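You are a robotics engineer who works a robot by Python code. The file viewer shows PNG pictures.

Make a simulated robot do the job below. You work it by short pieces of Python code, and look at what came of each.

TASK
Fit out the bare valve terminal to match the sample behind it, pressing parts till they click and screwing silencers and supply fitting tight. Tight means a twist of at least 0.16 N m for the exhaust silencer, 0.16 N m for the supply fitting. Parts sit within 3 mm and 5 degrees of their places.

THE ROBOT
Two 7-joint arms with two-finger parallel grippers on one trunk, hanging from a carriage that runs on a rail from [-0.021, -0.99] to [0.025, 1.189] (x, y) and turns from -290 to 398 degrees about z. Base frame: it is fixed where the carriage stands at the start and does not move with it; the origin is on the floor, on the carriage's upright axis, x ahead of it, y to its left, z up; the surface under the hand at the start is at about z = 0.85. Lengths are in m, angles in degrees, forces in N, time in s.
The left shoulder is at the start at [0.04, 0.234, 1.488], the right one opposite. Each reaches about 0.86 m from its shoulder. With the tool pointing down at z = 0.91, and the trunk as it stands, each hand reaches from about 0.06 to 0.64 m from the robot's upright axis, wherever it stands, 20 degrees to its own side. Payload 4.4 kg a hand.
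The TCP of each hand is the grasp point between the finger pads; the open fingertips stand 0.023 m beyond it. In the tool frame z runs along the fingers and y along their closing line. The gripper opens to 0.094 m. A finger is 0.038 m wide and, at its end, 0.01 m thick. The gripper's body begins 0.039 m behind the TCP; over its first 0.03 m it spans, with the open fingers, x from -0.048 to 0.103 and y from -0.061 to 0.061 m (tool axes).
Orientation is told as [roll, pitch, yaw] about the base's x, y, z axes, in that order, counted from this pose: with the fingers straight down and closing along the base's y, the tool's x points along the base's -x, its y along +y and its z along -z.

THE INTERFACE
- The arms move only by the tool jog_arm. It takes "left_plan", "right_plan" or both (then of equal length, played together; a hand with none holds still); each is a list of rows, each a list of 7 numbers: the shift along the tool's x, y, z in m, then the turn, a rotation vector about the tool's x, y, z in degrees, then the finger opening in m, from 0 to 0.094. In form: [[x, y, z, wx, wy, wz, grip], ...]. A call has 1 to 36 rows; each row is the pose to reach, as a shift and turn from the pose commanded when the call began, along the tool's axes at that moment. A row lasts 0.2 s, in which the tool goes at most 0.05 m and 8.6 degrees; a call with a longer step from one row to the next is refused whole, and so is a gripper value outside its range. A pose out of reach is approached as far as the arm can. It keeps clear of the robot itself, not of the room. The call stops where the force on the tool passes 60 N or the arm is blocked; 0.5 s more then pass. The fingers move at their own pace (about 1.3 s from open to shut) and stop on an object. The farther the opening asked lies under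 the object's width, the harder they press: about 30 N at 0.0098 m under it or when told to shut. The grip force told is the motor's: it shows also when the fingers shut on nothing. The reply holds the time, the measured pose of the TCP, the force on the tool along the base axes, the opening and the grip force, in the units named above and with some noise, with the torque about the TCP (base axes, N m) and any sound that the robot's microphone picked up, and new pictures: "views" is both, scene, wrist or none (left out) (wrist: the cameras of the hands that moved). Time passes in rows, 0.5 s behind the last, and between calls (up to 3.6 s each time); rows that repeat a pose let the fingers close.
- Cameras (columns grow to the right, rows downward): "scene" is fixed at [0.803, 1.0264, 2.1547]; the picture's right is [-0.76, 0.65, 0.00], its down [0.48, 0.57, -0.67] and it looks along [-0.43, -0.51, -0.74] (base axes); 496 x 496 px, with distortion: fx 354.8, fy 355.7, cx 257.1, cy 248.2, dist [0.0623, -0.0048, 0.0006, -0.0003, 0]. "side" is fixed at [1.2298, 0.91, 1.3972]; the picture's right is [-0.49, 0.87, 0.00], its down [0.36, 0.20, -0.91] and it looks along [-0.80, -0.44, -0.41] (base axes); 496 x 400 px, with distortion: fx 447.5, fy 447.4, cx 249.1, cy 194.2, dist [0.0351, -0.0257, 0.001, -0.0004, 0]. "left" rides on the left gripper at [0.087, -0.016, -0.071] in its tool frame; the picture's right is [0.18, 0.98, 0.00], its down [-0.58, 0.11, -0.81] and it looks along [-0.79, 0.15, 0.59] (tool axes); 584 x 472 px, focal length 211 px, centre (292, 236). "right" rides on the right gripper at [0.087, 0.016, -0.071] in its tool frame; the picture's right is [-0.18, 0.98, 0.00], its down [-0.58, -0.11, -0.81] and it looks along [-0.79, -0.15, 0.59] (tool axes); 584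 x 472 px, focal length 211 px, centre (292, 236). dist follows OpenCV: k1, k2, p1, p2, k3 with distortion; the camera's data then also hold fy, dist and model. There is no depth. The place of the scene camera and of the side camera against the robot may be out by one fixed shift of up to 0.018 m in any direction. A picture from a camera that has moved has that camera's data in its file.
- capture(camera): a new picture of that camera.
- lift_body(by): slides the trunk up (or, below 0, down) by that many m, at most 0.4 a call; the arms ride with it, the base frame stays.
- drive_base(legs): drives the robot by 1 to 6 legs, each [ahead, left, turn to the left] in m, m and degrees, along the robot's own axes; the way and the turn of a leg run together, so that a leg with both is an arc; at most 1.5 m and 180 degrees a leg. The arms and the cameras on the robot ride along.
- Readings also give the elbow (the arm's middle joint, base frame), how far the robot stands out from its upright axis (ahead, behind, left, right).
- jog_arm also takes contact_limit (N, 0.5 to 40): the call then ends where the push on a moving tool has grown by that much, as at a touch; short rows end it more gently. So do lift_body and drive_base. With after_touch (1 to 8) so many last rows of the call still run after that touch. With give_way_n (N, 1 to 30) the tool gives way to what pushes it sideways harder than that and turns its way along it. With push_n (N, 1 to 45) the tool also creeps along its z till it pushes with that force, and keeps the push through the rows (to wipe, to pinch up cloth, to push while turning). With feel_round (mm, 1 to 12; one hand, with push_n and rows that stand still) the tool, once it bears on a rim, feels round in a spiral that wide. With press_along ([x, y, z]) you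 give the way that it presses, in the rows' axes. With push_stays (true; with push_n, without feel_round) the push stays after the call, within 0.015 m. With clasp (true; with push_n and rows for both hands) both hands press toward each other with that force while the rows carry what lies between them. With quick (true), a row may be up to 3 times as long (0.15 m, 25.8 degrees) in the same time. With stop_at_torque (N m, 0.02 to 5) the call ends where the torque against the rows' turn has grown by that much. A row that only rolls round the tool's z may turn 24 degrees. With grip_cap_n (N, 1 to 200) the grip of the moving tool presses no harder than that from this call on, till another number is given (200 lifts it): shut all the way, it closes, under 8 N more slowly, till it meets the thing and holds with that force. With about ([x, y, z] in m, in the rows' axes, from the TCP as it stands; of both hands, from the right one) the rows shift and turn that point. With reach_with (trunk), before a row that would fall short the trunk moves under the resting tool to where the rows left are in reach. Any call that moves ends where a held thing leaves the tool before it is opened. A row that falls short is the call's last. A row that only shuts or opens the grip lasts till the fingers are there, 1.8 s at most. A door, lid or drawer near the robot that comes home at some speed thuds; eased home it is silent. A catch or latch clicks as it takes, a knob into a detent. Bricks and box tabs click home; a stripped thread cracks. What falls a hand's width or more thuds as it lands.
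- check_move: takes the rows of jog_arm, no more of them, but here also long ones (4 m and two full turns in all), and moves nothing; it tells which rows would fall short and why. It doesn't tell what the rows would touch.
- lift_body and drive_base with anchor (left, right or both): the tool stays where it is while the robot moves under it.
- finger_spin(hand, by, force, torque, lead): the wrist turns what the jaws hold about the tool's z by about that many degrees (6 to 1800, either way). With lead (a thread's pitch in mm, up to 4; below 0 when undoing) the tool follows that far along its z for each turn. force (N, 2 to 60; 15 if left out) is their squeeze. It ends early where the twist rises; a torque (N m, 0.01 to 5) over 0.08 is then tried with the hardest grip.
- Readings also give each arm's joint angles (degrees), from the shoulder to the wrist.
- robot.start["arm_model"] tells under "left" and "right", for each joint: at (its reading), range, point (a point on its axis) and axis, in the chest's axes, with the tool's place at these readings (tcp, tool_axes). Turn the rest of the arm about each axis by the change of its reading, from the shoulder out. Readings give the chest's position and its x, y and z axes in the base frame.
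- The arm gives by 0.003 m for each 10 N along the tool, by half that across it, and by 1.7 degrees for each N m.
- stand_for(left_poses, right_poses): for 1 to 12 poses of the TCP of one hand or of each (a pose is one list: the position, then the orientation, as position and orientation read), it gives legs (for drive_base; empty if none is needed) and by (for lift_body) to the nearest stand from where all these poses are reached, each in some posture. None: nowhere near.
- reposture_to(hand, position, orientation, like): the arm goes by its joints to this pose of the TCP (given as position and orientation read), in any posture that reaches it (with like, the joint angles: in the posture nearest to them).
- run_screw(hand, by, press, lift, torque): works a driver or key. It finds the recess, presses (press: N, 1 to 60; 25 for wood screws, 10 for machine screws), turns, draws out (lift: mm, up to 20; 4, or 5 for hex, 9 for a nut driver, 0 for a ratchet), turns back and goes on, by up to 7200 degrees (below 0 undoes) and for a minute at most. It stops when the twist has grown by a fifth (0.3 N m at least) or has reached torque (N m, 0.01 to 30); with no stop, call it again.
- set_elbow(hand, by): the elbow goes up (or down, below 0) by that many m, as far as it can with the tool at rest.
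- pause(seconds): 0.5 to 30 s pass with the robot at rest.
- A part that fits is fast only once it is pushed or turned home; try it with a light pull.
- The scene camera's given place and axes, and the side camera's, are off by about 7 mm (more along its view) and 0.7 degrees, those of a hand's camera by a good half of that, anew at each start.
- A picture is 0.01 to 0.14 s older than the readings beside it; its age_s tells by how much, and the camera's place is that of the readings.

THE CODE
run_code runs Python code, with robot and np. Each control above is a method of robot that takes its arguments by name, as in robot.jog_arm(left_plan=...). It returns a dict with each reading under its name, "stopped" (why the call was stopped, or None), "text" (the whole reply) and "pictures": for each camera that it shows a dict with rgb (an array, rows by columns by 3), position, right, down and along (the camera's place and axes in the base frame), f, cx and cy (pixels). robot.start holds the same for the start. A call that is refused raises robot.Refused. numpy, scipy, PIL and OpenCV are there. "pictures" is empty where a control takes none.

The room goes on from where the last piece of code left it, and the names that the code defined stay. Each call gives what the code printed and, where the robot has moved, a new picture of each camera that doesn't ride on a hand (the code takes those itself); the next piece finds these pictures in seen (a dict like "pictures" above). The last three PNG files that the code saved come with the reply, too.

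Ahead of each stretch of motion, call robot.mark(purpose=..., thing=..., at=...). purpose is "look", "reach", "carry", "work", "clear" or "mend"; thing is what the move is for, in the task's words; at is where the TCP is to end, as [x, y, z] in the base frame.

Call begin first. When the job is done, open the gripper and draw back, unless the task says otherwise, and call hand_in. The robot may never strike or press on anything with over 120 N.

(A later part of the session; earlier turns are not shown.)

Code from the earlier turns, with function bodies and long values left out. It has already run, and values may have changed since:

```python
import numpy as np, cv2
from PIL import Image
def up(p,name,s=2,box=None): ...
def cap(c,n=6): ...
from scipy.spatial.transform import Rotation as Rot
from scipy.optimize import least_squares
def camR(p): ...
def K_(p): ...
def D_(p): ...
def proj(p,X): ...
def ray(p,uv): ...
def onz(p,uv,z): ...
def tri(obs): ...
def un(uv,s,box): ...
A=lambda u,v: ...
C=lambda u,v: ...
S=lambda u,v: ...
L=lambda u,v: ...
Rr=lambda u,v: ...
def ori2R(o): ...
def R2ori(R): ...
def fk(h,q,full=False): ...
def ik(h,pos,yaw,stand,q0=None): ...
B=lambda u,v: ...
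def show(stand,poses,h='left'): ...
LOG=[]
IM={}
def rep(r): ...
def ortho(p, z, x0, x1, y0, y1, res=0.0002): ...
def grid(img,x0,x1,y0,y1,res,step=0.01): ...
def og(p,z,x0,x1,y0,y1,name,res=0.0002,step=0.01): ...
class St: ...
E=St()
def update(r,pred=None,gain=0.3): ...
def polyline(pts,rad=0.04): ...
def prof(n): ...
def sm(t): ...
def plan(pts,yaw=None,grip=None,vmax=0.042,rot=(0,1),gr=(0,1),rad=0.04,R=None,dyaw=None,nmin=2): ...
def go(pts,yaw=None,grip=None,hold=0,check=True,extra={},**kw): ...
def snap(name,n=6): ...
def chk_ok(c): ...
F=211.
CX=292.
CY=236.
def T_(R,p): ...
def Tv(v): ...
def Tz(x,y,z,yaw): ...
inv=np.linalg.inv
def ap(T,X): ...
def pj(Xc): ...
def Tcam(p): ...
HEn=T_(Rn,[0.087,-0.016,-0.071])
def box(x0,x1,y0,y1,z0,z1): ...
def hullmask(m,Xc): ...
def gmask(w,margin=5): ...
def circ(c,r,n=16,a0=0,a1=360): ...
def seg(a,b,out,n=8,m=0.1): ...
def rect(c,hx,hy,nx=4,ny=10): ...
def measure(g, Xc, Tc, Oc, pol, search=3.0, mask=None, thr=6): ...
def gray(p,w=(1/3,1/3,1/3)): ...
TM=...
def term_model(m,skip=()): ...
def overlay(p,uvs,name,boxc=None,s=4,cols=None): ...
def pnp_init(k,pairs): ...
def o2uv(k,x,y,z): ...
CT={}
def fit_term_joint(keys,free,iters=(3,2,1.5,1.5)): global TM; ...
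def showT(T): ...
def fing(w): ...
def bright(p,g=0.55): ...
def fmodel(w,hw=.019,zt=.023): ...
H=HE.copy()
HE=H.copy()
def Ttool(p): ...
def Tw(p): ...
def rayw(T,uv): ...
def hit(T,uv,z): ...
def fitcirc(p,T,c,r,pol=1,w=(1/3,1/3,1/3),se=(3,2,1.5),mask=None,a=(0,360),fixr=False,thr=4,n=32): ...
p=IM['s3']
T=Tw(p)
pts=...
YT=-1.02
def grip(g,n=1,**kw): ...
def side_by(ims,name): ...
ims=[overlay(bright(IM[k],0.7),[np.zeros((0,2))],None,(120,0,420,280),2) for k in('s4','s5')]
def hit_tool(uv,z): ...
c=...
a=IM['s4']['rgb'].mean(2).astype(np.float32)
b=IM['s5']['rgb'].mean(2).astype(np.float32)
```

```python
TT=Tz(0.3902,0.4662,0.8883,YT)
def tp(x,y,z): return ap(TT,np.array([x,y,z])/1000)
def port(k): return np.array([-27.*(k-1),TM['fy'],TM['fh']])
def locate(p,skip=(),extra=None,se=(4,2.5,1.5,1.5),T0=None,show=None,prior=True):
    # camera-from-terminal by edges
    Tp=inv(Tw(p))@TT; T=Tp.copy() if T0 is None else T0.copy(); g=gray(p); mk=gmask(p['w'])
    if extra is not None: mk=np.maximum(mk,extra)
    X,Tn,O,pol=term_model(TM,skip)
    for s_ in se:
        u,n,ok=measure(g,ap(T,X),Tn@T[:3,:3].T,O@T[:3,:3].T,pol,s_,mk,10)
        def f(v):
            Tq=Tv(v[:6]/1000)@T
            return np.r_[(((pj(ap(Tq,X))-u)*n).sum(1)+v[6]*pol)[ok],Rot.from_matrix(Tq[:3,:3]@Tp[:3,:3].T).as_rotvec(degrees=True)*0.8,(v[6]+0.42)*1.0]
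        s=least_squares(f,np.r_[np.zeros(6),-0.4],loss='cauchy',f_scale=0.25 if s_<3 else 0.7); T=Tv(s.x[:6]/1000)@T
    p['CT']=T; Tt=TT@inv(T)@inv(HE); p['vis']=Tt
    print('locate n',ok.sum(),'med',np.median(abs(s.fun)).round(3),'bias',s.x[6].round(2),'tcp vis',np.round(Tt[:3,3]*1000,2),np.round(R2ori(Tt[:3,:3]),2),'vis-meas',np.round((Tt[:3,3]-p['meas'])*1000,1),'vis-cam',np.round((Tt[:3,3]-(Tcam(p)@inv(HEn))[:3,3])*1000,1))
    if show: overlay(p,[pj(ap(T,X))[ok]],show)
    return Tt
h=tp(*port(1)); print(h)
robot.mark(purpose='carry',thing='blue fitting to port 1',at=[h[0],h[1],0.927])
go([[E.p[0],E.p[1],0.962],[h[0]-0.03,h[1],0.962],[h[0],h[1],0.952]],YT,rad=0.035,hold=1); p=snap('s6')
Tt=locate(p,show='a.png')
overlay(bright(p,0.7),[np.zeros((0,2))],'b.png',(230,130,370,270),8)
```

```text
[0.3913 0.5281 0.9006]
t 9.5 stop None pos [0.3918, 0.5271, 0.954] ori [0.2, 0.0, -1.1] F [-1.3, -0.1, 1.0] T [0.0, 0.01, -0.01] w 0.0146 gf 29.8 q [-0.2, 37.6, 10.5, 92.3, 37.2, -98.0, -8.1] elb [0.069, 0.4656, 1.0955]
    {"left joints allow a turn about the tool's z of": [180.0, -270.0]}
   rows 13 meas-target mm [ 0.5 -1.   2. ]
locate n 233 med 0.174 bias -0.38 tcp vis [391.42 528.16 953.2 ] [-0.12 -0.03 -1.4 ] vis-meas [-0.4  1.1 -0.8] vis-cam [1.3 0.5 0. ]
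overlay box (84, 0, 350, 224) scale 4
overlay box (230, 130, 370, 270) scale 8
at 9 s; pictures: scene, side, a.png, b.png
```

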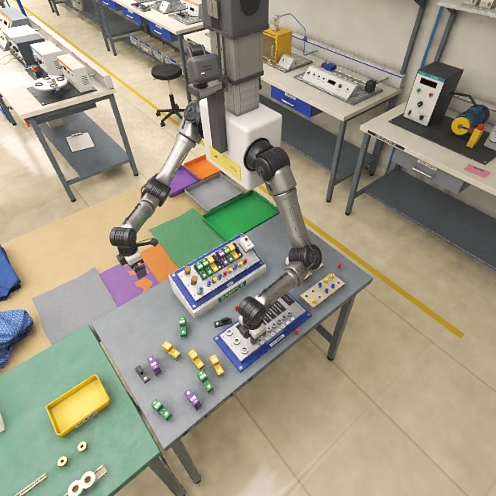

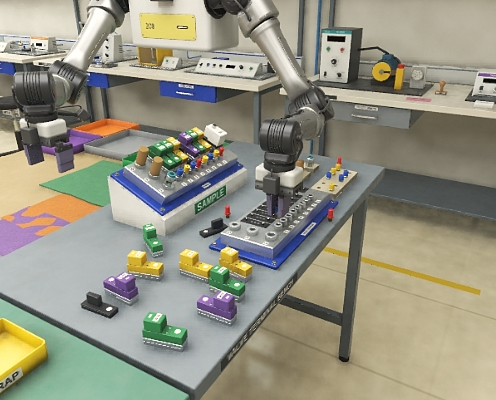

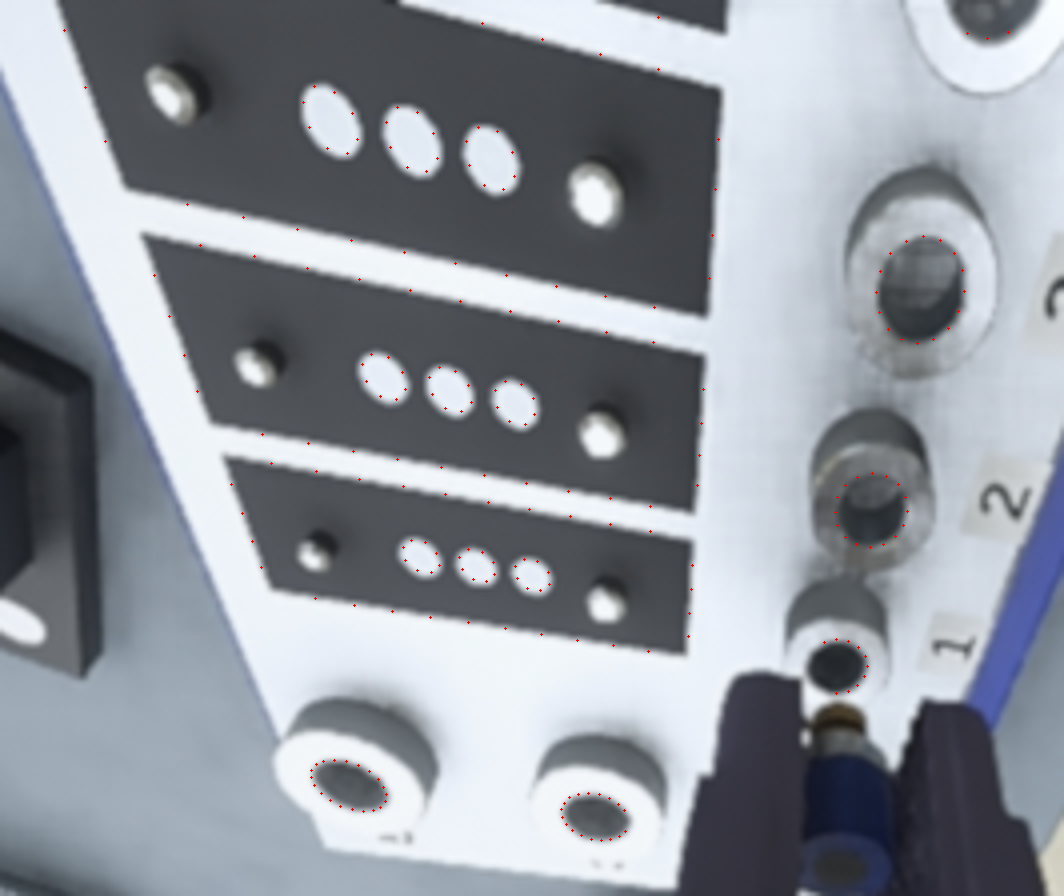

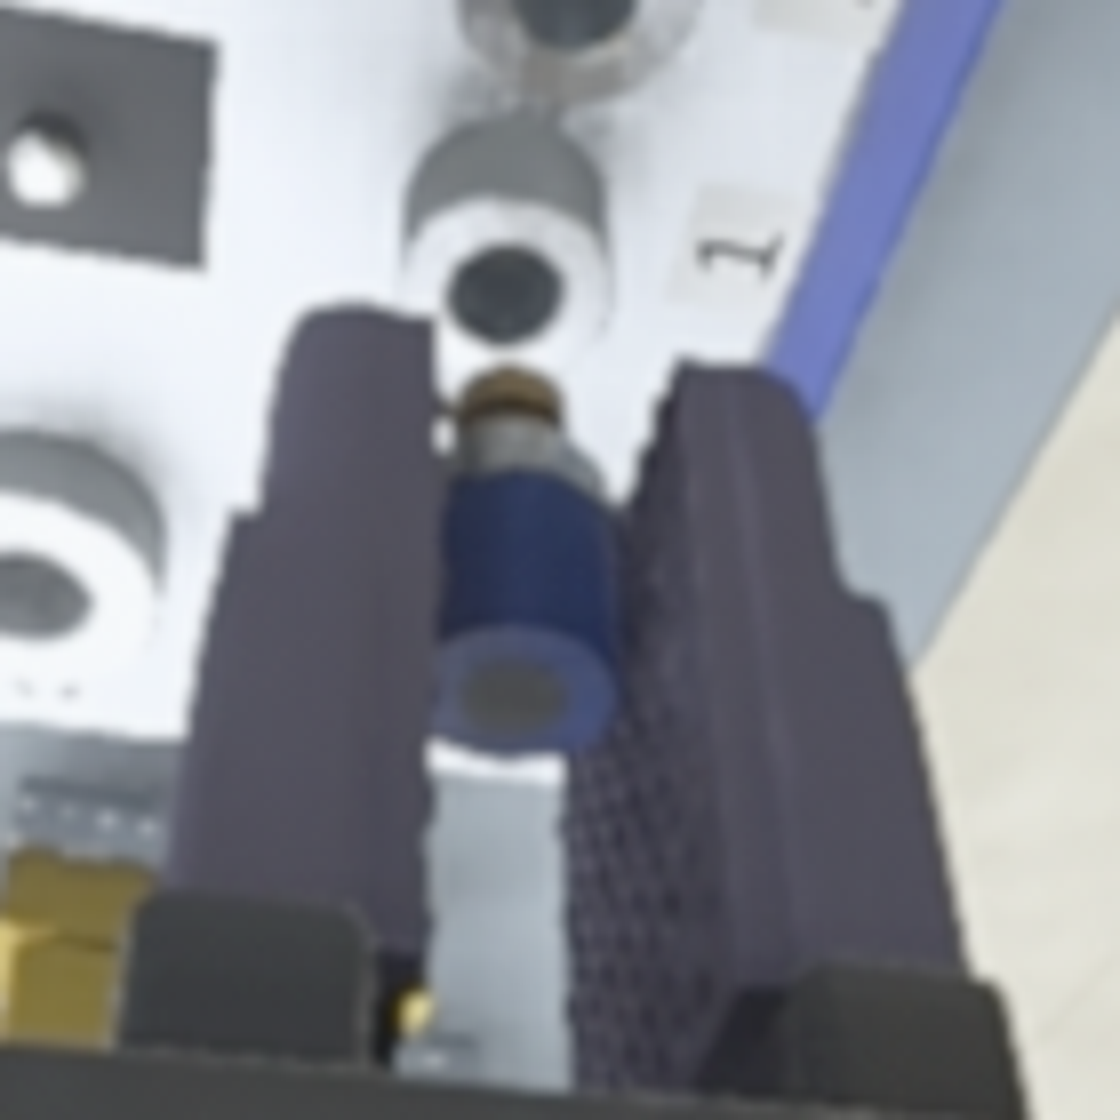

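```python
p=IM['s6']
for z in(0.005,0.006,0.007): print(fitcirc(p,HE,[0.0002,0,z],0.0038,1,(-0.5,-0.5,1),se=(2,1.5,1.5),thr=2))
uvs=[pj(ap(inv(HE),circ((0.0002,0,z),r,24)[0])) for z,r in((0.006,.0075),(0.023,.0075),(0.027,.008),(0.038,.0048))]
overlay(bright(p,0.7),uvs,'b.png',(265,150,325,235),14)
for z in(0.035,0.036,0.037,0.038,0.039,0.04): print(z,fitcirc(p,HE,[0.0002,0,z],0.0048,1,a=(-70,70),se=(2,1.5,1.5),fixr=True,n=14))
```

```text
(array([ 0.0013, -0.0002,  0.005 ]), np.float64(0.0036300686767289426), np.int64(32), np.float64(0.05199573627599865))
(array([0.0003, 0.0001, 0.006 ]), np.float64(0.003676776998606693), np.int64(32), np.float64(0.05196865006509414))
(array([-0.0008,  0.0003,  0.007 ]), np.float64(0.003723399368292943), np.int64(32), np.float64(0.0519117560825606))
overlay box (265, 150, 325, 235) scale 14
0.035 (array([ 0.0013, -0.0002,  0.035 ]), np.float64(0.0047998563144177435), np.int64(14), np.float64(0.08587000219897697))
0.036 (array([0.0006, 0.    , 0.036 ]), np.float64(0.004799860092467931), np.int64(14), np.float64(0.07522317085828005))
0.037 (array([-0.0001,  0.0002,  0.037 ]), np.float64(0.004799870102585141), np.int64(14), np.float64(0.06419915689735282))
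0.038 (array([-0.0009,  0.0004,  0.038 ]), np.float64(0.004799876112667083), np.int64(14), np.float64(0.0557650721703086))
0.039 (array([-0.0016,  0.0005,  0.039 ]), np.float64(0.0047998947827210346), np.int64(14), np.float64(0.050321975545037444))
0.04 (array([-0.0024,  0.0007,  0.04  ]), np.float64(0.004799967065220011), np.int64(14), np.float64(0.03951484379218545))
at 9 s; pictures: b.png
```

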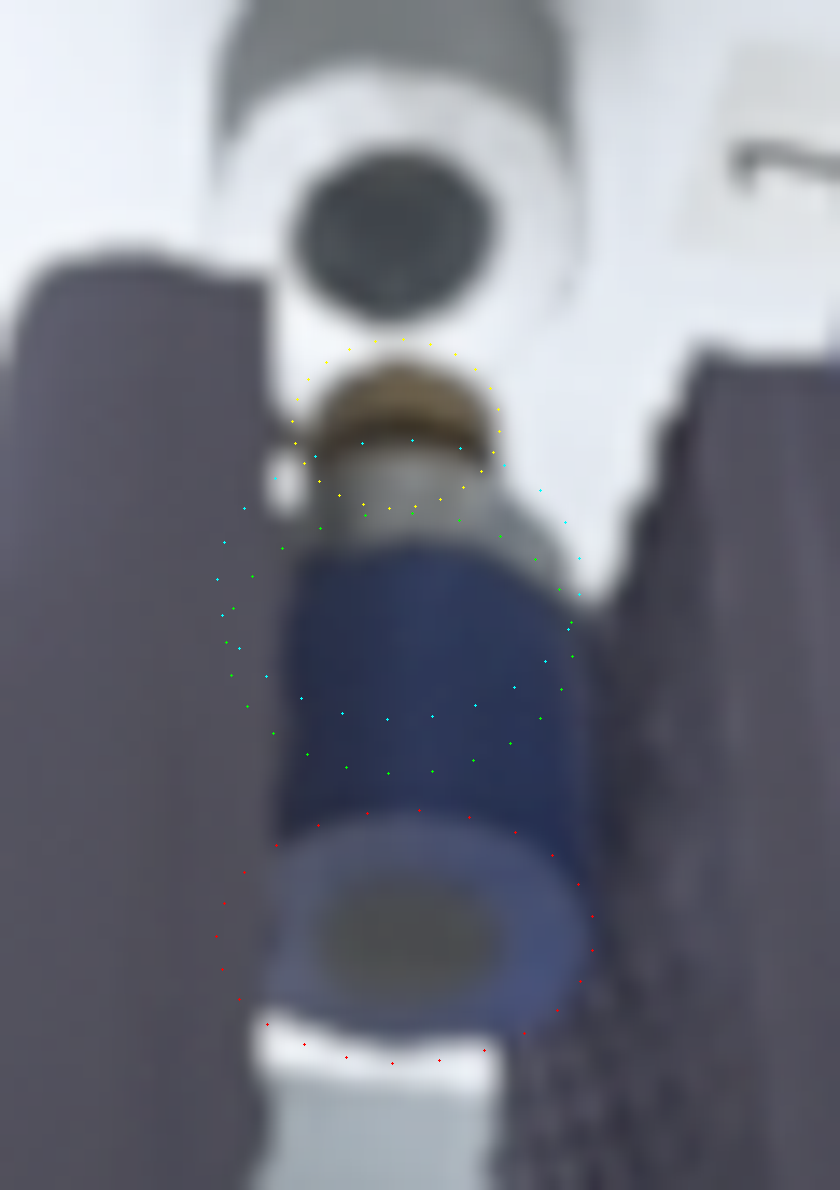

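```python
def sound(r):
    return [l for l in r['text'].split('\n') if any(w in l.lower() for w in('sound','click','heard','thud','crack','stopp','touch'))]
def rows_to(pts,g=None,R=None):
    g=E.g if g is None else g; rv=np.zeros(3) if R is None else Rot.from_matrix(E.R.T@R).as_rotvec(degrees=True)
    return [[float(v) for v in (*(E.R.T@(np.array(q)-E.p)),*rv,g)] for q in pts]
def jog(rows,pe=None,**kw):
    r=rep(robot.jog_arm(left_plan=rows,**kw)); E.g=rows[-1][6]; update(r,pe); return r
E.p=Tt[:3,3].copy()
h=tp(*port(1))+[0.0002,0,0]
robot.mark(purpose='work',thing='press blue fitting into port 1',at=[h[0],h[1],0.927])
pts=[[h[0],h[1],z] for z in(0.948,0.943,0.940,0.937,0.934,0.931,0.929,0.927,0.925)]
r=jog(rows_to(pts),np.array(pts[-1]),contact_limit=6); print(r['text'])
p=snap('s7'); Tt=locate(p)
overlay(bright(p,0.7),[np.zeros((0,2))],'b.png',(230,130,370,270),7)
```

```text
t 11.8 stop None pos [0.3919, 0.527, 0.9279] ori [0.1, 0.1, -1.2] F [-1.3, -2.0, 3.1] T [-0.05, 0.09, 0.01] w 0.0146 gf 30.1 q [0.1, 36.6, 9.1, 88.5, 36.0, -94.3, -9.4] elb [0.0704, 0.4591, 1.0929]
    {"left joints allow a turn about the tool's z of": [180.0, -270.0], 'heard': 'snap'}
time_s: 11.8
left_position: [0.3919, 0.527, 0.9279]
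left_orientation: [0.1, 0.1, -1.2]
left_contact_force: [-1.3, -2.0, 3.1]
left_ft_torque: [-0.05, 0.09, 0.01]
left_grip_width: 0.0146
left_grasp_force: 30.1
left_joint angles: [0.1, 36.6, 9.1, 88.5, 36.0, -94.3, -9.4]
left_elbow: [0.0704, 0.4591, 1.0929]
right_position: [0.5792, 0.0145, 1.0383]
right_orientation: [0.1, 0.0, 0.0]
right_contact_force: [0.0, -0.1, 0.5]
right_ft_torque: [-0.01, -0.05, 0.0]
right_grip_width: 0.0939
right_grasp_force: 0.1
right_joint angles: [47.7, -3.0, -44.8, 65.7, 30.5, -103.0, 42.8]
right_elbow: [0.3316, -0.1927, 1.1505]
left joints allow a turn about the tool's z of: [180.0, -270.0]
trunk travel left (down, up): [-0.525, 0.245]
robot x, y, heading: [0.0011, -0.0011, -0.1]
stands out: [0.633, 0.094, 0.575, 0.301]
chest position: [0.0, 0.0012, 1.3877]
chest axes: [[1.0, 0.0, 0.0], [0.0, 1.0, -0.0001], [0.0, 0.0001, 1.0]]
heard: snap
locate n 227 med 0.214 bias -0.3 tcp vis [392.05 528.1  926.66] [-0.07 -0.09 -1.42] vis-meas [ 0.1  1.1 -1.2] vis-cam [0.7 0.3 0.6]
overlay box (230, 130, 370, 270) scale 7
at 12 s; pictures: scene, side, b.png
```

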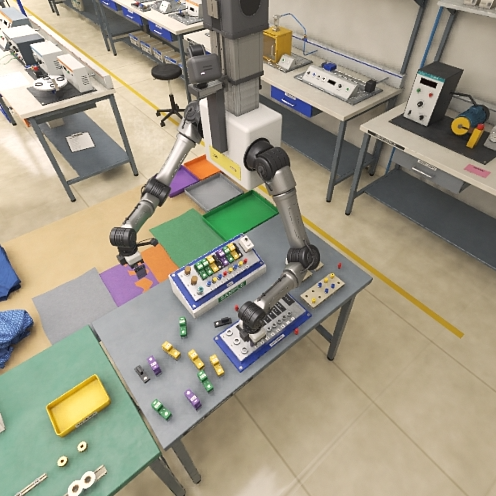

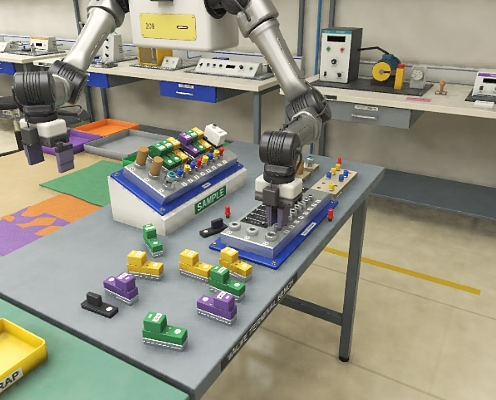

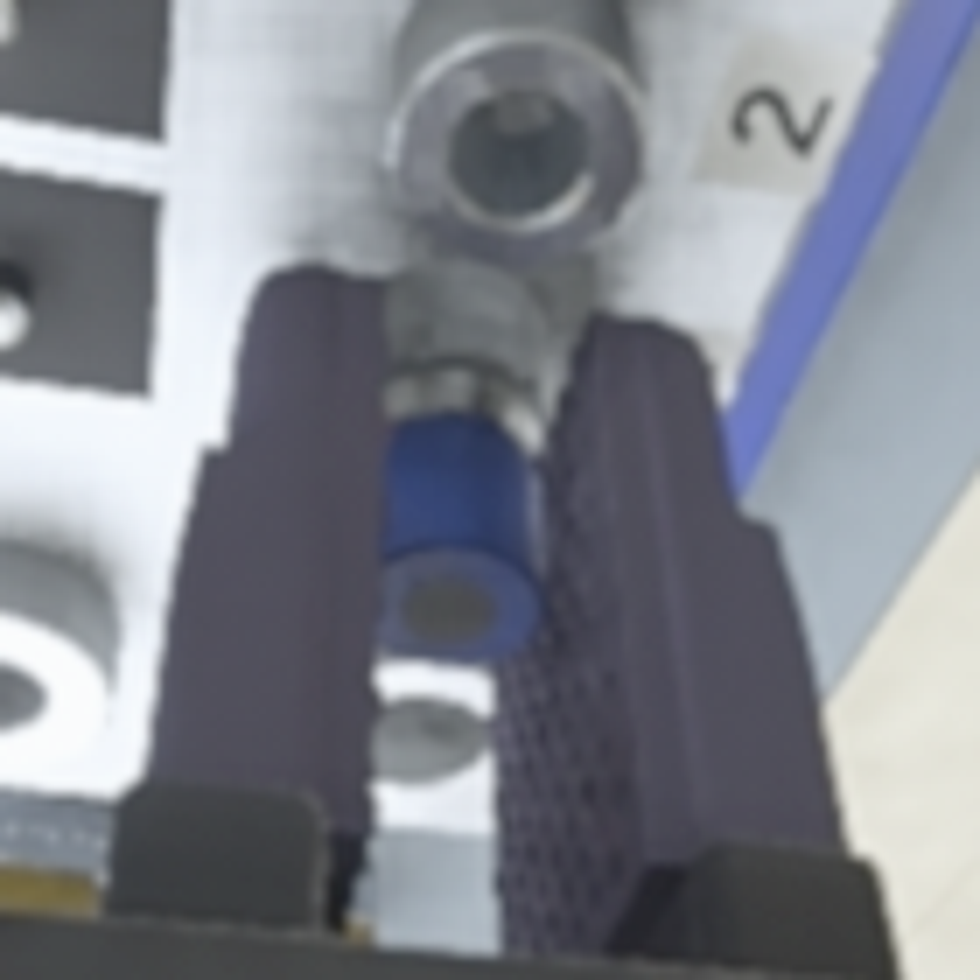

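```python
robot.mark(purpose='work',thing='light pull on blue fitting in port 1',at=[h[0],h[1],0.928])
r=jog([[0,0,-0.002,0,0,0,0],[0,0,-0.0035,0,0,0,0],[0,0,-0.0035,0,0,0,0]],None)
p=snap('s8'); Tt=locate(p)
```

```text
t 12.4 stop None pos [0.3919, 0.527, 0.9279] ori [0.1, 0.0, -1.1] F [1.2, 2.0, -5.3] T [-0.01, 0.01, 0.01] w 0.0146 gf 30.6 q [0.1, 36.5, 9.1, 88.5, 36.0, -94.3, -9.3] elb [0.0704, 0.4591, 1.0929]
    {"left joints allow a turn about the tool's z of": [180.0, -270.0]}
locate n 226 med 0.217 bias -0.29 tcp vis [392.01 528.09 926.65] [-0.07 -0.16 -1.38] vis-meas [ 0.1  1.1 -1.2] vis-cam [0.7 0.3 0.6]
at 12 s; pictures: scene, side
```

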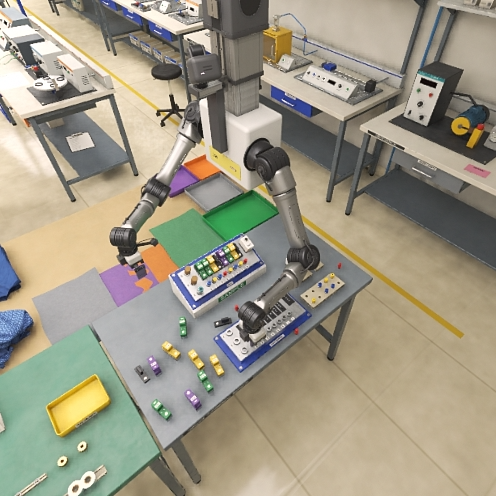

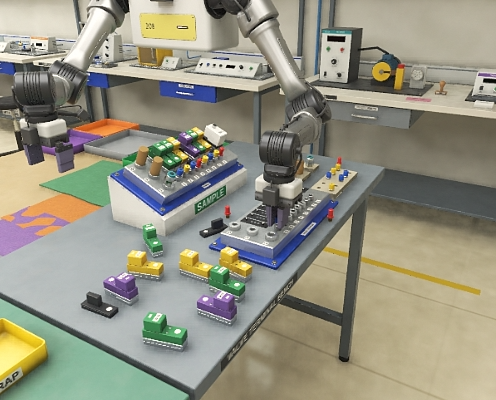

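```python
def release(g,thing,**kw):
    robot.mark(purpose='clear',thing=thing,at=[float(E.p[0]),float(E.p[1]),float(E.p[2])])
    r=rep(robot.jog_arm(left_plan=[[0,0,0,0,0,0,g]],**kw)); E.g=g; update(r,None); return r
FK={'B':dict(r=0.0037,w=(-0.3,-0.3,1.)),'Y':dict(r=0.0013,w=(0.6,0.6,-0.3))}
def blob(p,T,c,kind,rad=14):
    # coarse: dark bore in the coloured top, by template on a rectified patch
    res=0.00025; n=int(0.016/res); g=np.arange(-n,n+1)*res; X,Y=np.meshgrid(g,g,indexing='ij')
    Pn=np.array(c)+np.c_[X.ravel(),Y.ravel(),0*X.ravel()]; uv=pj(ap(inv(T),Pn)).astype(np.float32).reshape(X.shape+(2,))
    im=cv2.remap(p['rgb'],uv[...,0],uv[...,1],cv2.INTER_CUBIC).astype(np.float32)@np.array(FK[kind]['w'],np.float32)
    m=int(0.0062/res); gg=np.arange(-m,m+1)*res; rr=np.hypot(*np.meshgrid(gg,gg)); r0=FK[kind]['r']
    inner=(rr<r0).astype(np.float32); ring=((rr>r0+0.0006)&(rr<min(r0+0.003,0.0062))).astype(np.float32)
    sc=cv2.filter2D(im,-1,ring/ring.sum()-inner/inner.sum()); sc[np.hypot(X,Y)>0.006]=-1e9
    i,j=np.unravel_index(np.argmax(sc),sc.shape); return np.array(c)+[g[i],g[j],0]
def find_top(p,T,c,kind):
    c=blob(p,T,c,kind); c,r,n,e=fitcirc(p,T,c,FK[kind]['r'],1,FK[kind]['w'],se=(1.5,1.5,1.25),thr=1.5)
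    print('top',np.round(c*1000,2),'r',round(r*1000,2),n,round(e,2)); return c
def crop(p,marks=(),bx=(235,125,365,265),s=4):
    return overlay(bright(p,0.7),list(marks) or [np.zeros((0,2))],None,bx,s)
ZF=0.8852
release(0.026,'blue fitting in port 1')
c=np.array([0.0690,0.5445,ZF])
robot.mark(purpose='reach',thing='yellow fitting for port 2',at=[c[0],c[1],0.892])
go([[E.p[0],E.p[1],0.958],[c[0],c[1],0.958],[c[0],c[1],0.922]],YT,rad=0.035,hold=1); p=snap('y1h')
c=find_top(p,Tw(p),c,'Y'); side_by([crop(p,[pj(ap(inv(Tw(p)),circ(c,.0072,24)[0]))],s=7)],'a.png'); print(E.p)
```

```text
t 13.6 stop None pos [0.392, 0.527, 0.9279] ori [0.1, 0.0, -1.1] F [-0.2, 0.7, -0.4] T [-0.01, 0.01, 0.04] w 0.0256 gf 0.0 q [0.1, 36.5, 9.1, 88.5, 36.0, -94.3, -9.3] elb [0.0704, 0.4591, 1.0929]
    {'left_mean force': [0.1, -0.05, -0.34], "left joints allow a turn about the tool's z of": [180.0, -270.0]}
t 16.4 stop None pos [0.0679, 0.5446, 0.9206] ori [0.1, 0.1, -1.1] F [0.4, -0.8, 1.3] T [0.03, 0.0, -0.01] w 0.0256 gf 0.0 q [-51.1, 21.5, 41.6, 114.2, 44.1, -81.2, -25.8] elb [-0.212, 0.3893, 1.1534]
    {"left joints allow a turn about the tool's z of": [160.0, -340.0]}
   rows 13 meas-target mm [-1.1  0.1 -1.4]
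top [ 67.72 544.06 885.2 ] r 1.63 32 0.02
overlay box (235, 125, 365, 265) scale 7
[0.0687 0.5445 0.9216]
at 16 s; pictures: scene, side, a.png
```

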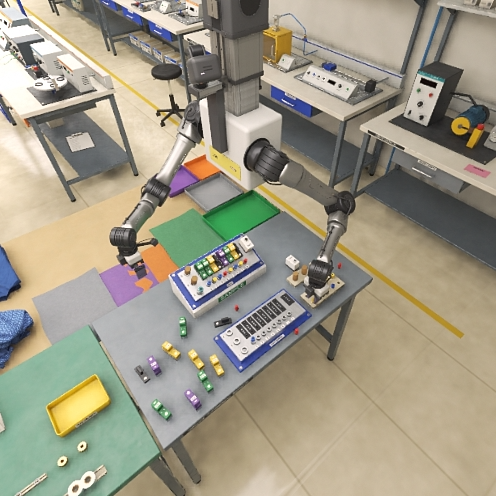

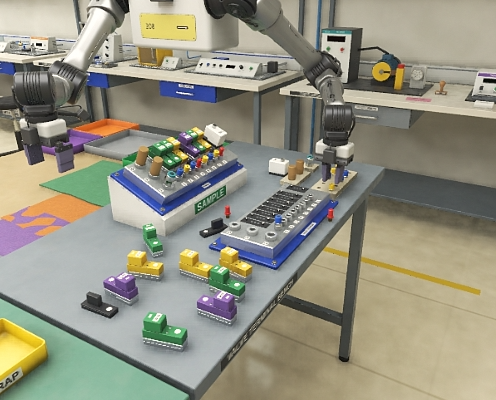

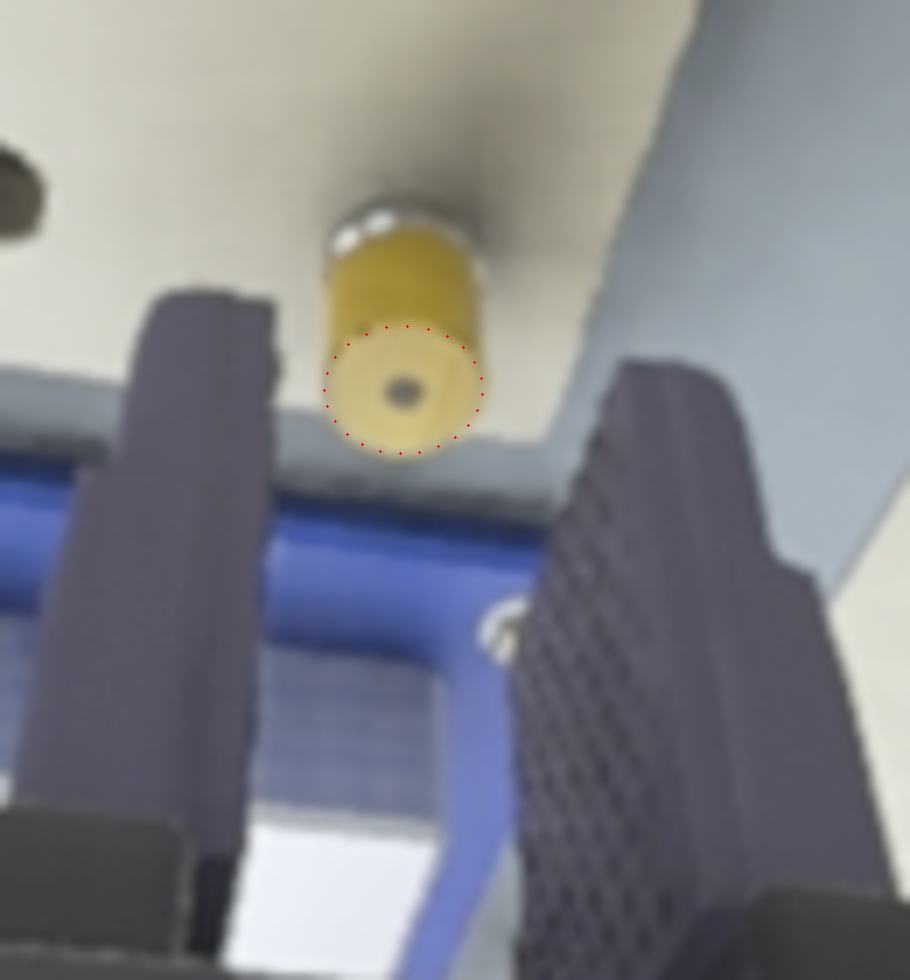

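```python
def down_grip(c,yaw,g=None,vmax=0.02,g1=0.0,**kw):
    rows,pe,g0=plan([c],yaw,g,vmax=vmax); rows+=[rows[-1][:6]+[g1]]
    r=jog(rows,pe,**kw); print('   meas-target mm',np.round((np.array(r['left_position'])-pe)*1000,1)); return r
def inhand(p,kind,zprior,y0=0.07):
    c=find_top(p,HE,[0,0,zprior],kind); o=HE[:3,3]; d=(c-o)/(c[2]-o[2])
    zy=c[2]+(y0/1000-c[1])/d[1]; z=(zprior/0.8**2+zy/0.5**2)/(1/0.8**2+1/0.5**2)
    z=np.clip(z,zprior-0.0015,zprior+0.0015); c=c+d*(z-c[2]); print('in hand',np.round(c*1000,2),'z prior',round(zprior*1000,2),'z from y',round(zy*1000,2)); return c
def carry_fit(k,kind,name,zp,skip):
    h=tp(*port(k)); robot.mark(purpose='carry',thing='%s to port %d'%(name,k),at=[h[0],h[1],0.927])
    go([[E.p[0],E.p[1],0.958],[h[0]-0.025,h[1],0.958],[h[0],h[1],0.947]],YT,rad=0.035,hold=1); p=snap('fit%dh'%k)
    Tt=locate(p,skip); c=inhand(p,kind,zp); tip=ap(Tt,c+[0,0,0.0315]); print('tip-hole mm',np.round((tip-h)*1000,2))
    return p,Tt,c,h,tip
robot.mark(purpose='reach',thing='yellow fitting for port 2',at=[c[0],c[1],0.892])
r=down_grip([c[0],c[1],0.892],YT); zp=0.5*(E.p[2]+r['left_position'][2])-ZF
assert 0.012<r['left_grip_width']<0.017
p,Tt,c,h,tip=carry_fit(2,'Y','yellow fitting',zp,('f1',))
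def showfit(p,c): return crop(p,[pj(ap(inv(HE),circ(c,.0072,24)[0])),pj(ap(inv(HE),circ(c+[0,0,.0315],.0046,24,-90,90)[0]))],s=7)
side_by([showfit(p,c)],'a.png')
```

```text
t 17.9 stop None pos [0.0672, 0.543, 0.8934] ori [-0.2, -0.4, -0.7] F [-0.1, -0.5, 0.1] T [-0.01, 0.03, 0.01] w 0.0144 gf 30.1 q [-49.5, 20.7, 39.2, 110.0, 42.6, -77.7, -27.2] elb [-0.205, 0.3849, 1.1467]
    {"left joints allow a turn about the tool's z of": [160.0, -330.0]}
   meas-target mm [-0.5 -1.1  1.4]
t 20.4 stop None pos [0.3669, 0.5294, 0.9452] ori [-0.1, -0.1, -1.1] F [-1.6, -0.2, 0.4] T [-0.01, 0.04, -0.03] w 0.0143 gf 30.4 q [-5.1, 37.9, 12.8, 94.9, 38.5, -96.6, -8.2] elb [0.0451, 0.4698, 1.0909]
    {"left joints allow a turn about the tool's z of": [180.0, -270.0]}
   rows 12 meas-target mm [ 2.6  0.8 -1.8]
locate n 266 med 0.171 bias -0.38 tcp vis [366.5  530.47 945.9 ] [-0.31 -0.15 -1.31] vis-meas [-0.4  1.1  0.7] vis-cam [0.8 0.7 0.1]
top [-0.97  0.05  7.71] r 1.79 32 0.06
in hand [-1.04  0.06  7.78] z prior 7.71 z from y 7.8
tip-hole mm [3.33 1.67 6.06]
overlay box (235, 125, 365, 265) scale 7
at 20 s; pictures: scene, side, a.png
```

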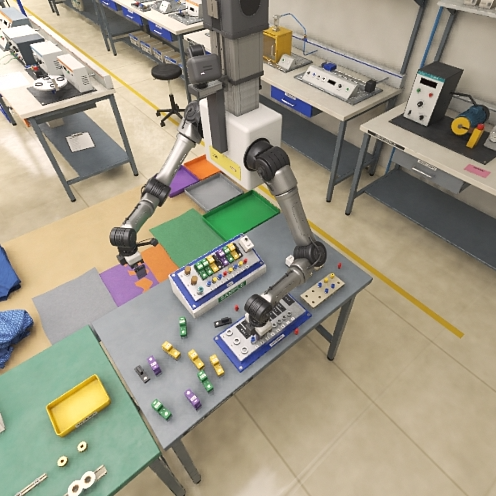

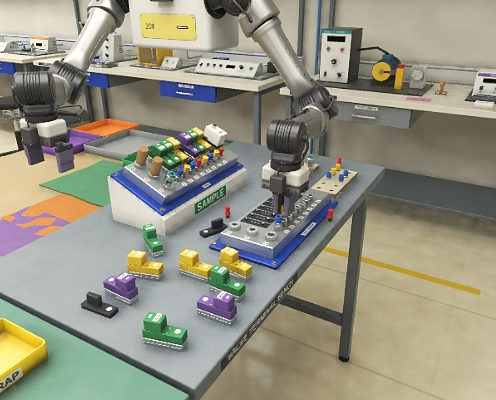

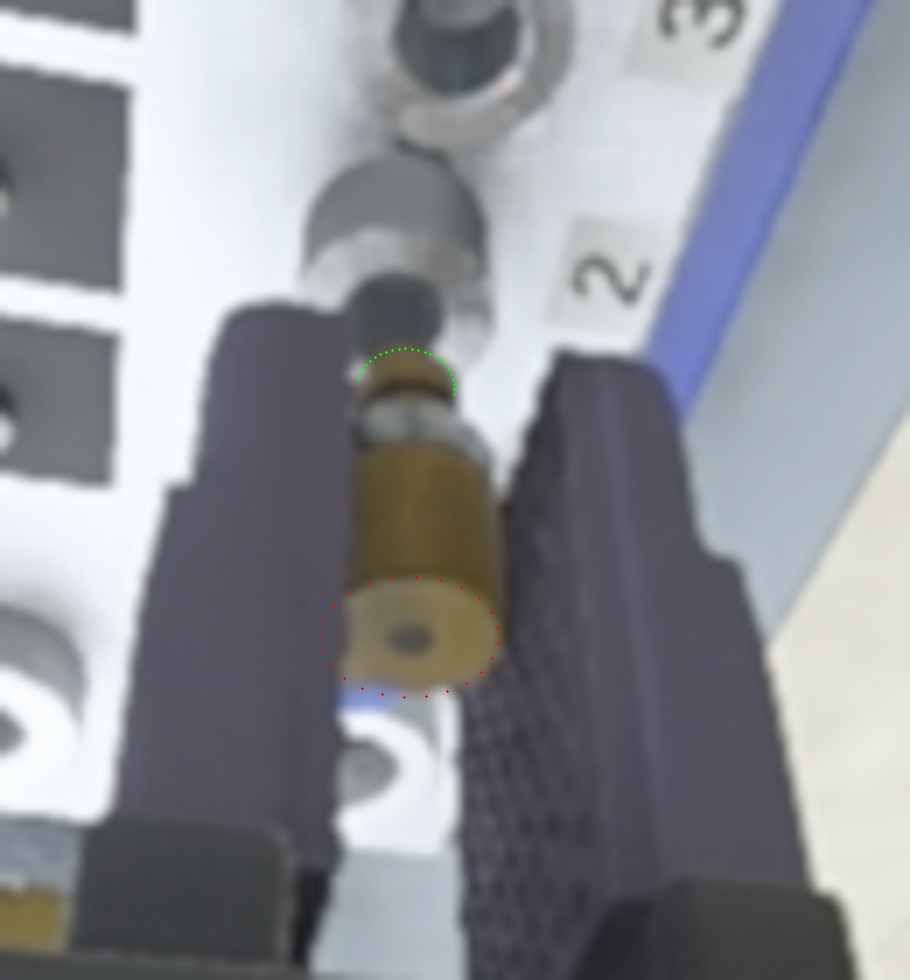

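```python
r=rep(robot.pause(seconds=0.6)); p=snap('fit2h2'); Tt=locate(p,('f1',)); tip=ap(Tt,c+[0,0,0.0315]); print('tip-hole mm',np.round((tip-h)*1000,2))
```

```text
t 21.0 stop None pos [0.3671, 0.5297, 0.9454] ori [0.1, 0.3, -1.2] F [0.3, -0.5, 0.7] T [-0.02, -0.01, 0.03] w 0.0143 gf 29.1 q [-4.9, 38.0, 12.6, 94.8, 38.2, -96.8, -8.1] elb [0.0463, 0.469, 1.0943]
    {'left_mean force': [0.2, -0.24, 0.42]}
locate n 270 med 0.188 bias -0.38 tcp vis [366.68 530.81 946.04] [ 0.    0.07 -1.33] vis-meas [-0.4  1.1  0.6] vis-cam [0.8 0.8 0.8]
tip-hole mm [3.36 2.23 6.2 ]
at 21 s; pictures: scene, side
```

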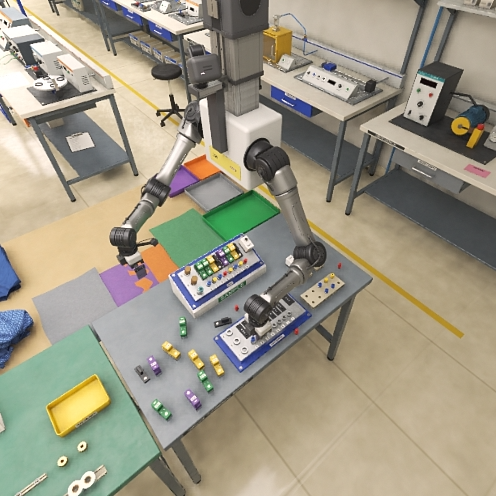

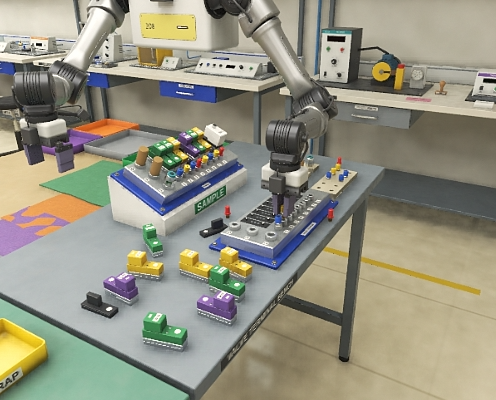

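```python
E.R=ori2R([0.15,0.15,-1.2])
def update(r,pred=None,gain=0.3):
    m=np.array(r['left_position'])
    if pred is None or r['stopped'] or np.linalg.norm(m-pred)>0.004: E.p=m
    else: E.p=pred+gain*(m-pred)
def jog(rows,pe=None,**kw):
    r=rep(robot.jog_arm(left_plan=rows,**kw)); E.g=rows[-1][6]; update(r,pe)
    E.R=E.R@Rot.from_rotvec(rows[-1][3:6],degrees=True).as_matrix()
    dev=np.degrees(Rot.from_matrix(E.R.T@ori2R(r['left_orientation'])).magnitude())
    if dev>1.2: print('   ORIENTATION off by',round(dev,2))
    return r
def go(pts,yaw=None,grip=None,hold=0,check=True,extra={},**kw):
    rows,pe,g1=plan(pts,yaw,grip,**kw); rows+= [rows[-1]]*hold
    assert len(rows)<=36,len(rows)
    if check:
        c=robot.check_move(left_plan=rows); E.chk=c
        if not chk_ok(c): print(c['text']); raise RuntimeError('short')
    r=jog(rows,pe,**extra); print('   rows',len(rows),'meas-target mm',np.round((np.array(r['left_position'])-pe)*1000,1))
    if r['stopped']: raise RuntimeError(r['stopped'])
    return r
def rep(r):
    LOG.append(r); f=lambda k:r['left_'+k]
    print('t',r.get('time_s'),'STOP '+str(r['stopped']) if r['stopped'] else '',f('position'),f('orientation'),'F',f('contact_force'),'T',f('ft_torque'),'w',f('grip_width'),'gf',f('grasp_force'),'q',np.round(f('joint angles')).astype(int).tolist(),'elb',np.round(f('elbow'),2))
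    known={'stopped','text','time_s','pictures','trunk travel left (down, up)','robot x, y, heading','stands out','chest position','chest axes',"left joints allow a turn about the tool's z of"}
    ex={k:v for k,v in r.items() if k not in known and not k.startswith('right_') and k not in ('left_position','left_orientation','left_contact_force','left_ft_torque','left_grip_width','left_grasp_force','left_joint angles','left_elbow')}
    if ex: print('   ',ex)
    return r
def shift(ds,g=None,**kw):
    return jog(rows_to([E.p+np.array(d) for d in ds],g),E.p+np.array(ds[-1]),**kw)
e=h-tip; d=np.array([e[0],e[1],e[2]+0.0025])
r=shift([d*[0.7,0.7,0.4],d,d]); p=snap('fit2h3'); Tt=locate(p,('f1','f2')); tip=ap(Tt,c+[0,0,0.0315]); print('tip-hole mm',np.round((tip-h)*1000,2))
```

```text
t 21.7  [0.3619, 0.5253, 0.9428] [0.1, 0.3, -1.2] F [0.1, 0.1, -0.7] T [-0.01, 0.0, 0.03] w 0.0143 gf 30.3 q [-6, 38, 13, 96, 38, -96, -8] elb [0.04 0.47 1.1 ]
locate n 275 med 0.17 bias -0.33 tcp vis [361.53 527.44 942.11] [ 0.04  0.07 -1.3 ] vis-meas [-0.4  2.1 -0.7] vis-cam [ 0.2  0.1 -1.1]
tip-hole mm [-1.79 -1.11  2.27]
at 22 s; pictures: scene, side
```

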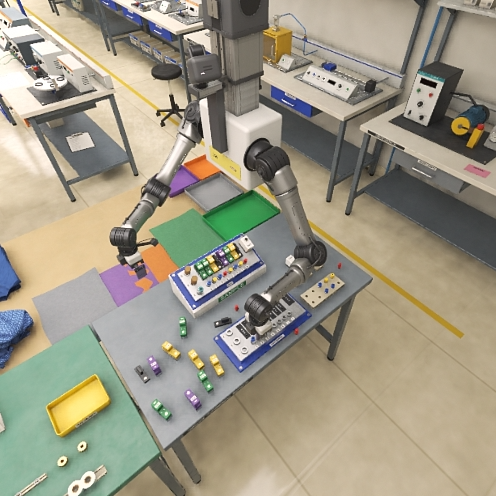

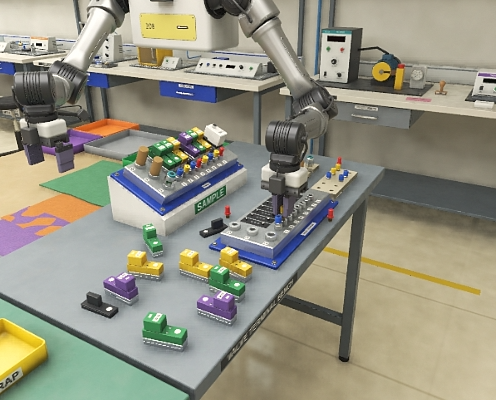

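```python
e=h-tip; d=np.array([e[0],e[1],-0.001]); v0=Tt[:3,3].copy()
r=shift([d*0.5,d,d]); p=snap('fit2h4'); Tt=locate(p,('f1','f2')); tip=ap(Tt,c+[0,0,0.0315]); print('tip-hole mm',np.round((tip-h)*1000,2),'cmd',d*1000,'act',(Tt[:3,3]-v0)*1000)
```

```text
t 22.5  [0.3628, 0.5266, 0.9428] [0.1, 0.3, -1.2] F [0.1, 0.2, -0.3] T [-0.02, -0.04, 0.01] w 0.0143 gf 30.1 q [-6, 38, 13, 95, 38, -96, -8] elb [0.04 0.47 1.09]
locate n 272 med 0.153 bias -0.34 tcp vis [362.88 528.35 942.41] [ 0.11  0.06 -1.28] vis-meas [ 0.1  1.7 -0.4] vis-cam [ 0.1 -0.6  0.6]
tip-hole mm [-0.43 -0.15  2.56] cmd [ 1.7885  1.1136 -1.    ] act [1.3479 0.9112 0.2946]
at 22 s; pictures: scene, side
```

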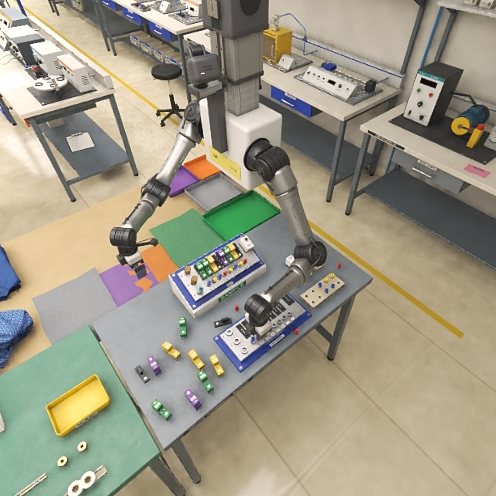

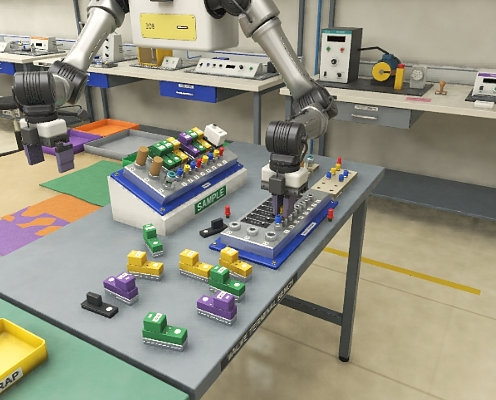

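```python
def insert(dxy,depth,lim=12,step=0.003):
    n=max(3,int(np.ceil(depth/step))); f=np.arange(1,n+1)/n
    ds=[np.r_[np.array(dxy)*min(1,(i+1)/1.5),-depth*f[i]] for i in range(n)]
    return shift(ds,contact_limit=lim)
def pull(d=0.004):
    r=jog([[0,0,-d*0.6,0,0,0,E.g],[0,0,-d,0,0,0,E.g],[0,0,-d,0,0,0,E.g]],None); return r
robot.mark(purpose='work',thing='press yellow fitting into port 2',at=[h[0],h[1],0.928])
r=insert([0.0002,0.0],(tip-h)[2]+0.0115+0.002)
p=snap('fit2i'); Tt=locate(p,('f1','f2')); c2=find_top(p,HE,c,'Y'); print('top in terminal',ap(inv(TT)@Tt,c2)*1000)
if 'heard' in r: r=pull()
```

```text
t 24.0  [0.3633, 0.5272, 0.9273] [0.1, 0.0, -1.1] F [0.3, -0.1, 5.4] T [-0.08, -0.03, 0.05] w 0.0143 gf 29.4 q [-6, 37, 12, 93, 37, -94, -9] elb [0.04 0.47 1.09]
    {'heard': 'snap'}
locate n 270 med 0.18 bias -0.32 tcp vis [363.56 528.47 928.95] [ 0.04 -0.09 -1.29] vis-meas [0.3 1.3 1.7] vis-cam [1.2 1.1 0.4]
top [-0.9   0.1   7.78] r 1.8 32 0.07
top in terminal [-26.8302  61.8869  32.8787]
t 24.7  [0.3633, 0.5271, 0.9272] [0.2, 0.0, -1.1] F [4.0, 4.5, -3.0] T [-0.01, -0.09, 0.0] w 0.0143 gf 29.7 q [-6, 37, 12, 94, 37, -94, -8] elb [0.04 0.46 1.09]
at 25 s; pictures: scene, side
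```

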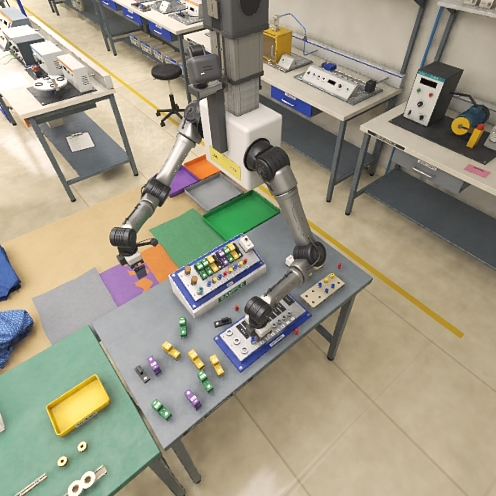

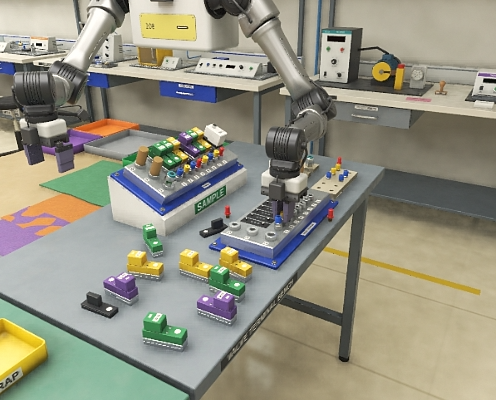

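```python
def prof(n):
    t=(np.arange(n)+0.5)/n; a=min(0.4,2.5/n); b=min(0.6,4.5/n)
    v=np.minimum(np.sin(np.pi/2*np.minimum(1,t/a)),np.sin(np.pi/2*np.minimum(1,(1-t)/b))**1.5); return np.cumsum(v)/v.sum()
def fetch_fit(c,kind,name,k,prev):
    release(0.026,prev)
    robot.mark(purpose='reach',thing='%s for port %d'%(name,k),at=[c[0],c[1],0.892])
    go([[E.p[0],E.p[1],0.958],[c[0],c[1],0.958],[c[0],c[1],0.922]],YT,rad=0.035); p=snap('pk%d'%k)
    c2=find_top(p,Tw(p),c,kind); im=crop(p,[pj(ap(inv(Tw(p)),circ(c2,.0072,24)[0]))])
    assert np.linalg.norm(c2-c)<0.005
    r=down_grip([c2[0],c2[1],0.892],YT,vmax=0.015); zp=0.5*(E.p[2]+r['left_position'][2])-ZF
    assert 0.012<r['left_grip_width']<0.017
    return zp,im
def seat_fit(k,kind,name,p,Tt,c,h,tip,skip,L=0.0315):
    robot.mark(purpose='work',thing='press %s into port %d'%(name,k),at=[h[0],h[1],0.928])
    e=h-tip
    if np.hypot(*e[:2])>0.0007:
        d=np.r_[e[:2]*0.75,e[2]+0.003]; shift([d*[0.7,0.7,0.5],d]); p=snap('fit%dh2'%k); Tt=locate(p,skip+('f%d'%k,)); tip=ap(Tt,c+[0,0,L]); print('tip-hole mm',np.round((tip-h)*1000,2)); e=h-tip
    assert np.hypot(*e[:2])<0.0018
    r=insert(e[:2]*0.8,-e[2]+0.0115+0.002)
    p=snap('fit%di'%k); Tt=locate(p,skip+('f%d'%k,)); print('top in terminal',ap(inv(TT)@Tt,c)*1000)
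    assert 'heard' in r
    r=pull(0.005+max(0,r['left_contact_force'][2]-5)/3300); return p
FSK=('f1','f2')
zp,im=fetch_fit(np.array([-0.0118,0.5455,ZF]),'B','blue fitting',3,'yellow fitting in port 2')
p,Tt,c,h,tip=carry_fit(3,'B','blue fitting',zp,FSK); side_by([im,crop(p,[pj(ap(inv(HE),circ(c,.0072,24)[0])),pj(ap(inv(HE),circ(c+[0,0,.0315],.0046,24,-90,90)[0]))])],'a.png')
```

```text
t 26.4  [0.3633, 0.527, 0.9271] [0.1, 0.1, -1.1] F [0.9, 0.2, -1.0] T [0.01, -0.02, 0.0] w 0.0265 gf 0.1 q [-6, 37, 12, 93, 37, -94, -8] elb [0.04 0.46 1.09]
    {'left_mean force': [0.3, 0.68, -0.31]}
t 29.4  [-0.0112, 0.5448, 0.9251] [0.1, 0.1, -1.1] F [0.4, -0.9, -0.2] T [-0.03, -0.01, -0.05] w 0.0265 gf 0.1 q [-52, 9, 53, 114, 44, -83, -42] elb [-0.24  0.32  1.15]
   rows 13 meas-target mm [ 0.6 -0.7  3.1]
top [-14.87 544.53 885.2 ] r 3.58 32 0.03
overlay box (235, 125, 365, 265) scale 4
t 31.3  [-0.0153, 0.5444, 0.8962] [0.2, 0.1, -1.1] F [0.0, 1.4, 0.7] T [0.04, -0.03, 0.0] w 0.0138 gf 29.9 q [-51, 8, 50, 110, 42, -79, -44] elb [-0.23  0.31  1.14]
   meas-target mm [-0.4 -0.1  4.2]
t 34.2  [0.3376, 0.5297, 0.9452] [-0.1, -0.2, -1.1] F [0.3, 0.2, -0.1] T [0.0, 0.02, 0.02] w 0.0138 gf 29.6 q [-7, 30, 22, 99, 31, -102, -16] elb [0.03 0.43 1.07]
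   rows 14 meas-target mm [ 0.3  0.6 -1.8]
locate n 313 med 0.158 bias -0.31 tcp vis [338.46 530.28 945.02] [-0.35 -0.28 -1.26] vis-meas [ 0.9  0.6 -0.2] vis-cam [ 0.6  0.6 -1. ]
top [-3.2  0.3 11. ] r 3.7 32 0.09
in hand [-2.41  0.13 10.26] z prior 11.0 z from y 9.97
tip-hole mm [3.77 1.   2.7 ]
overlay box (235, 125, 365, 265) scale 4
at 34 s; pictures: scene, side, a.png
```

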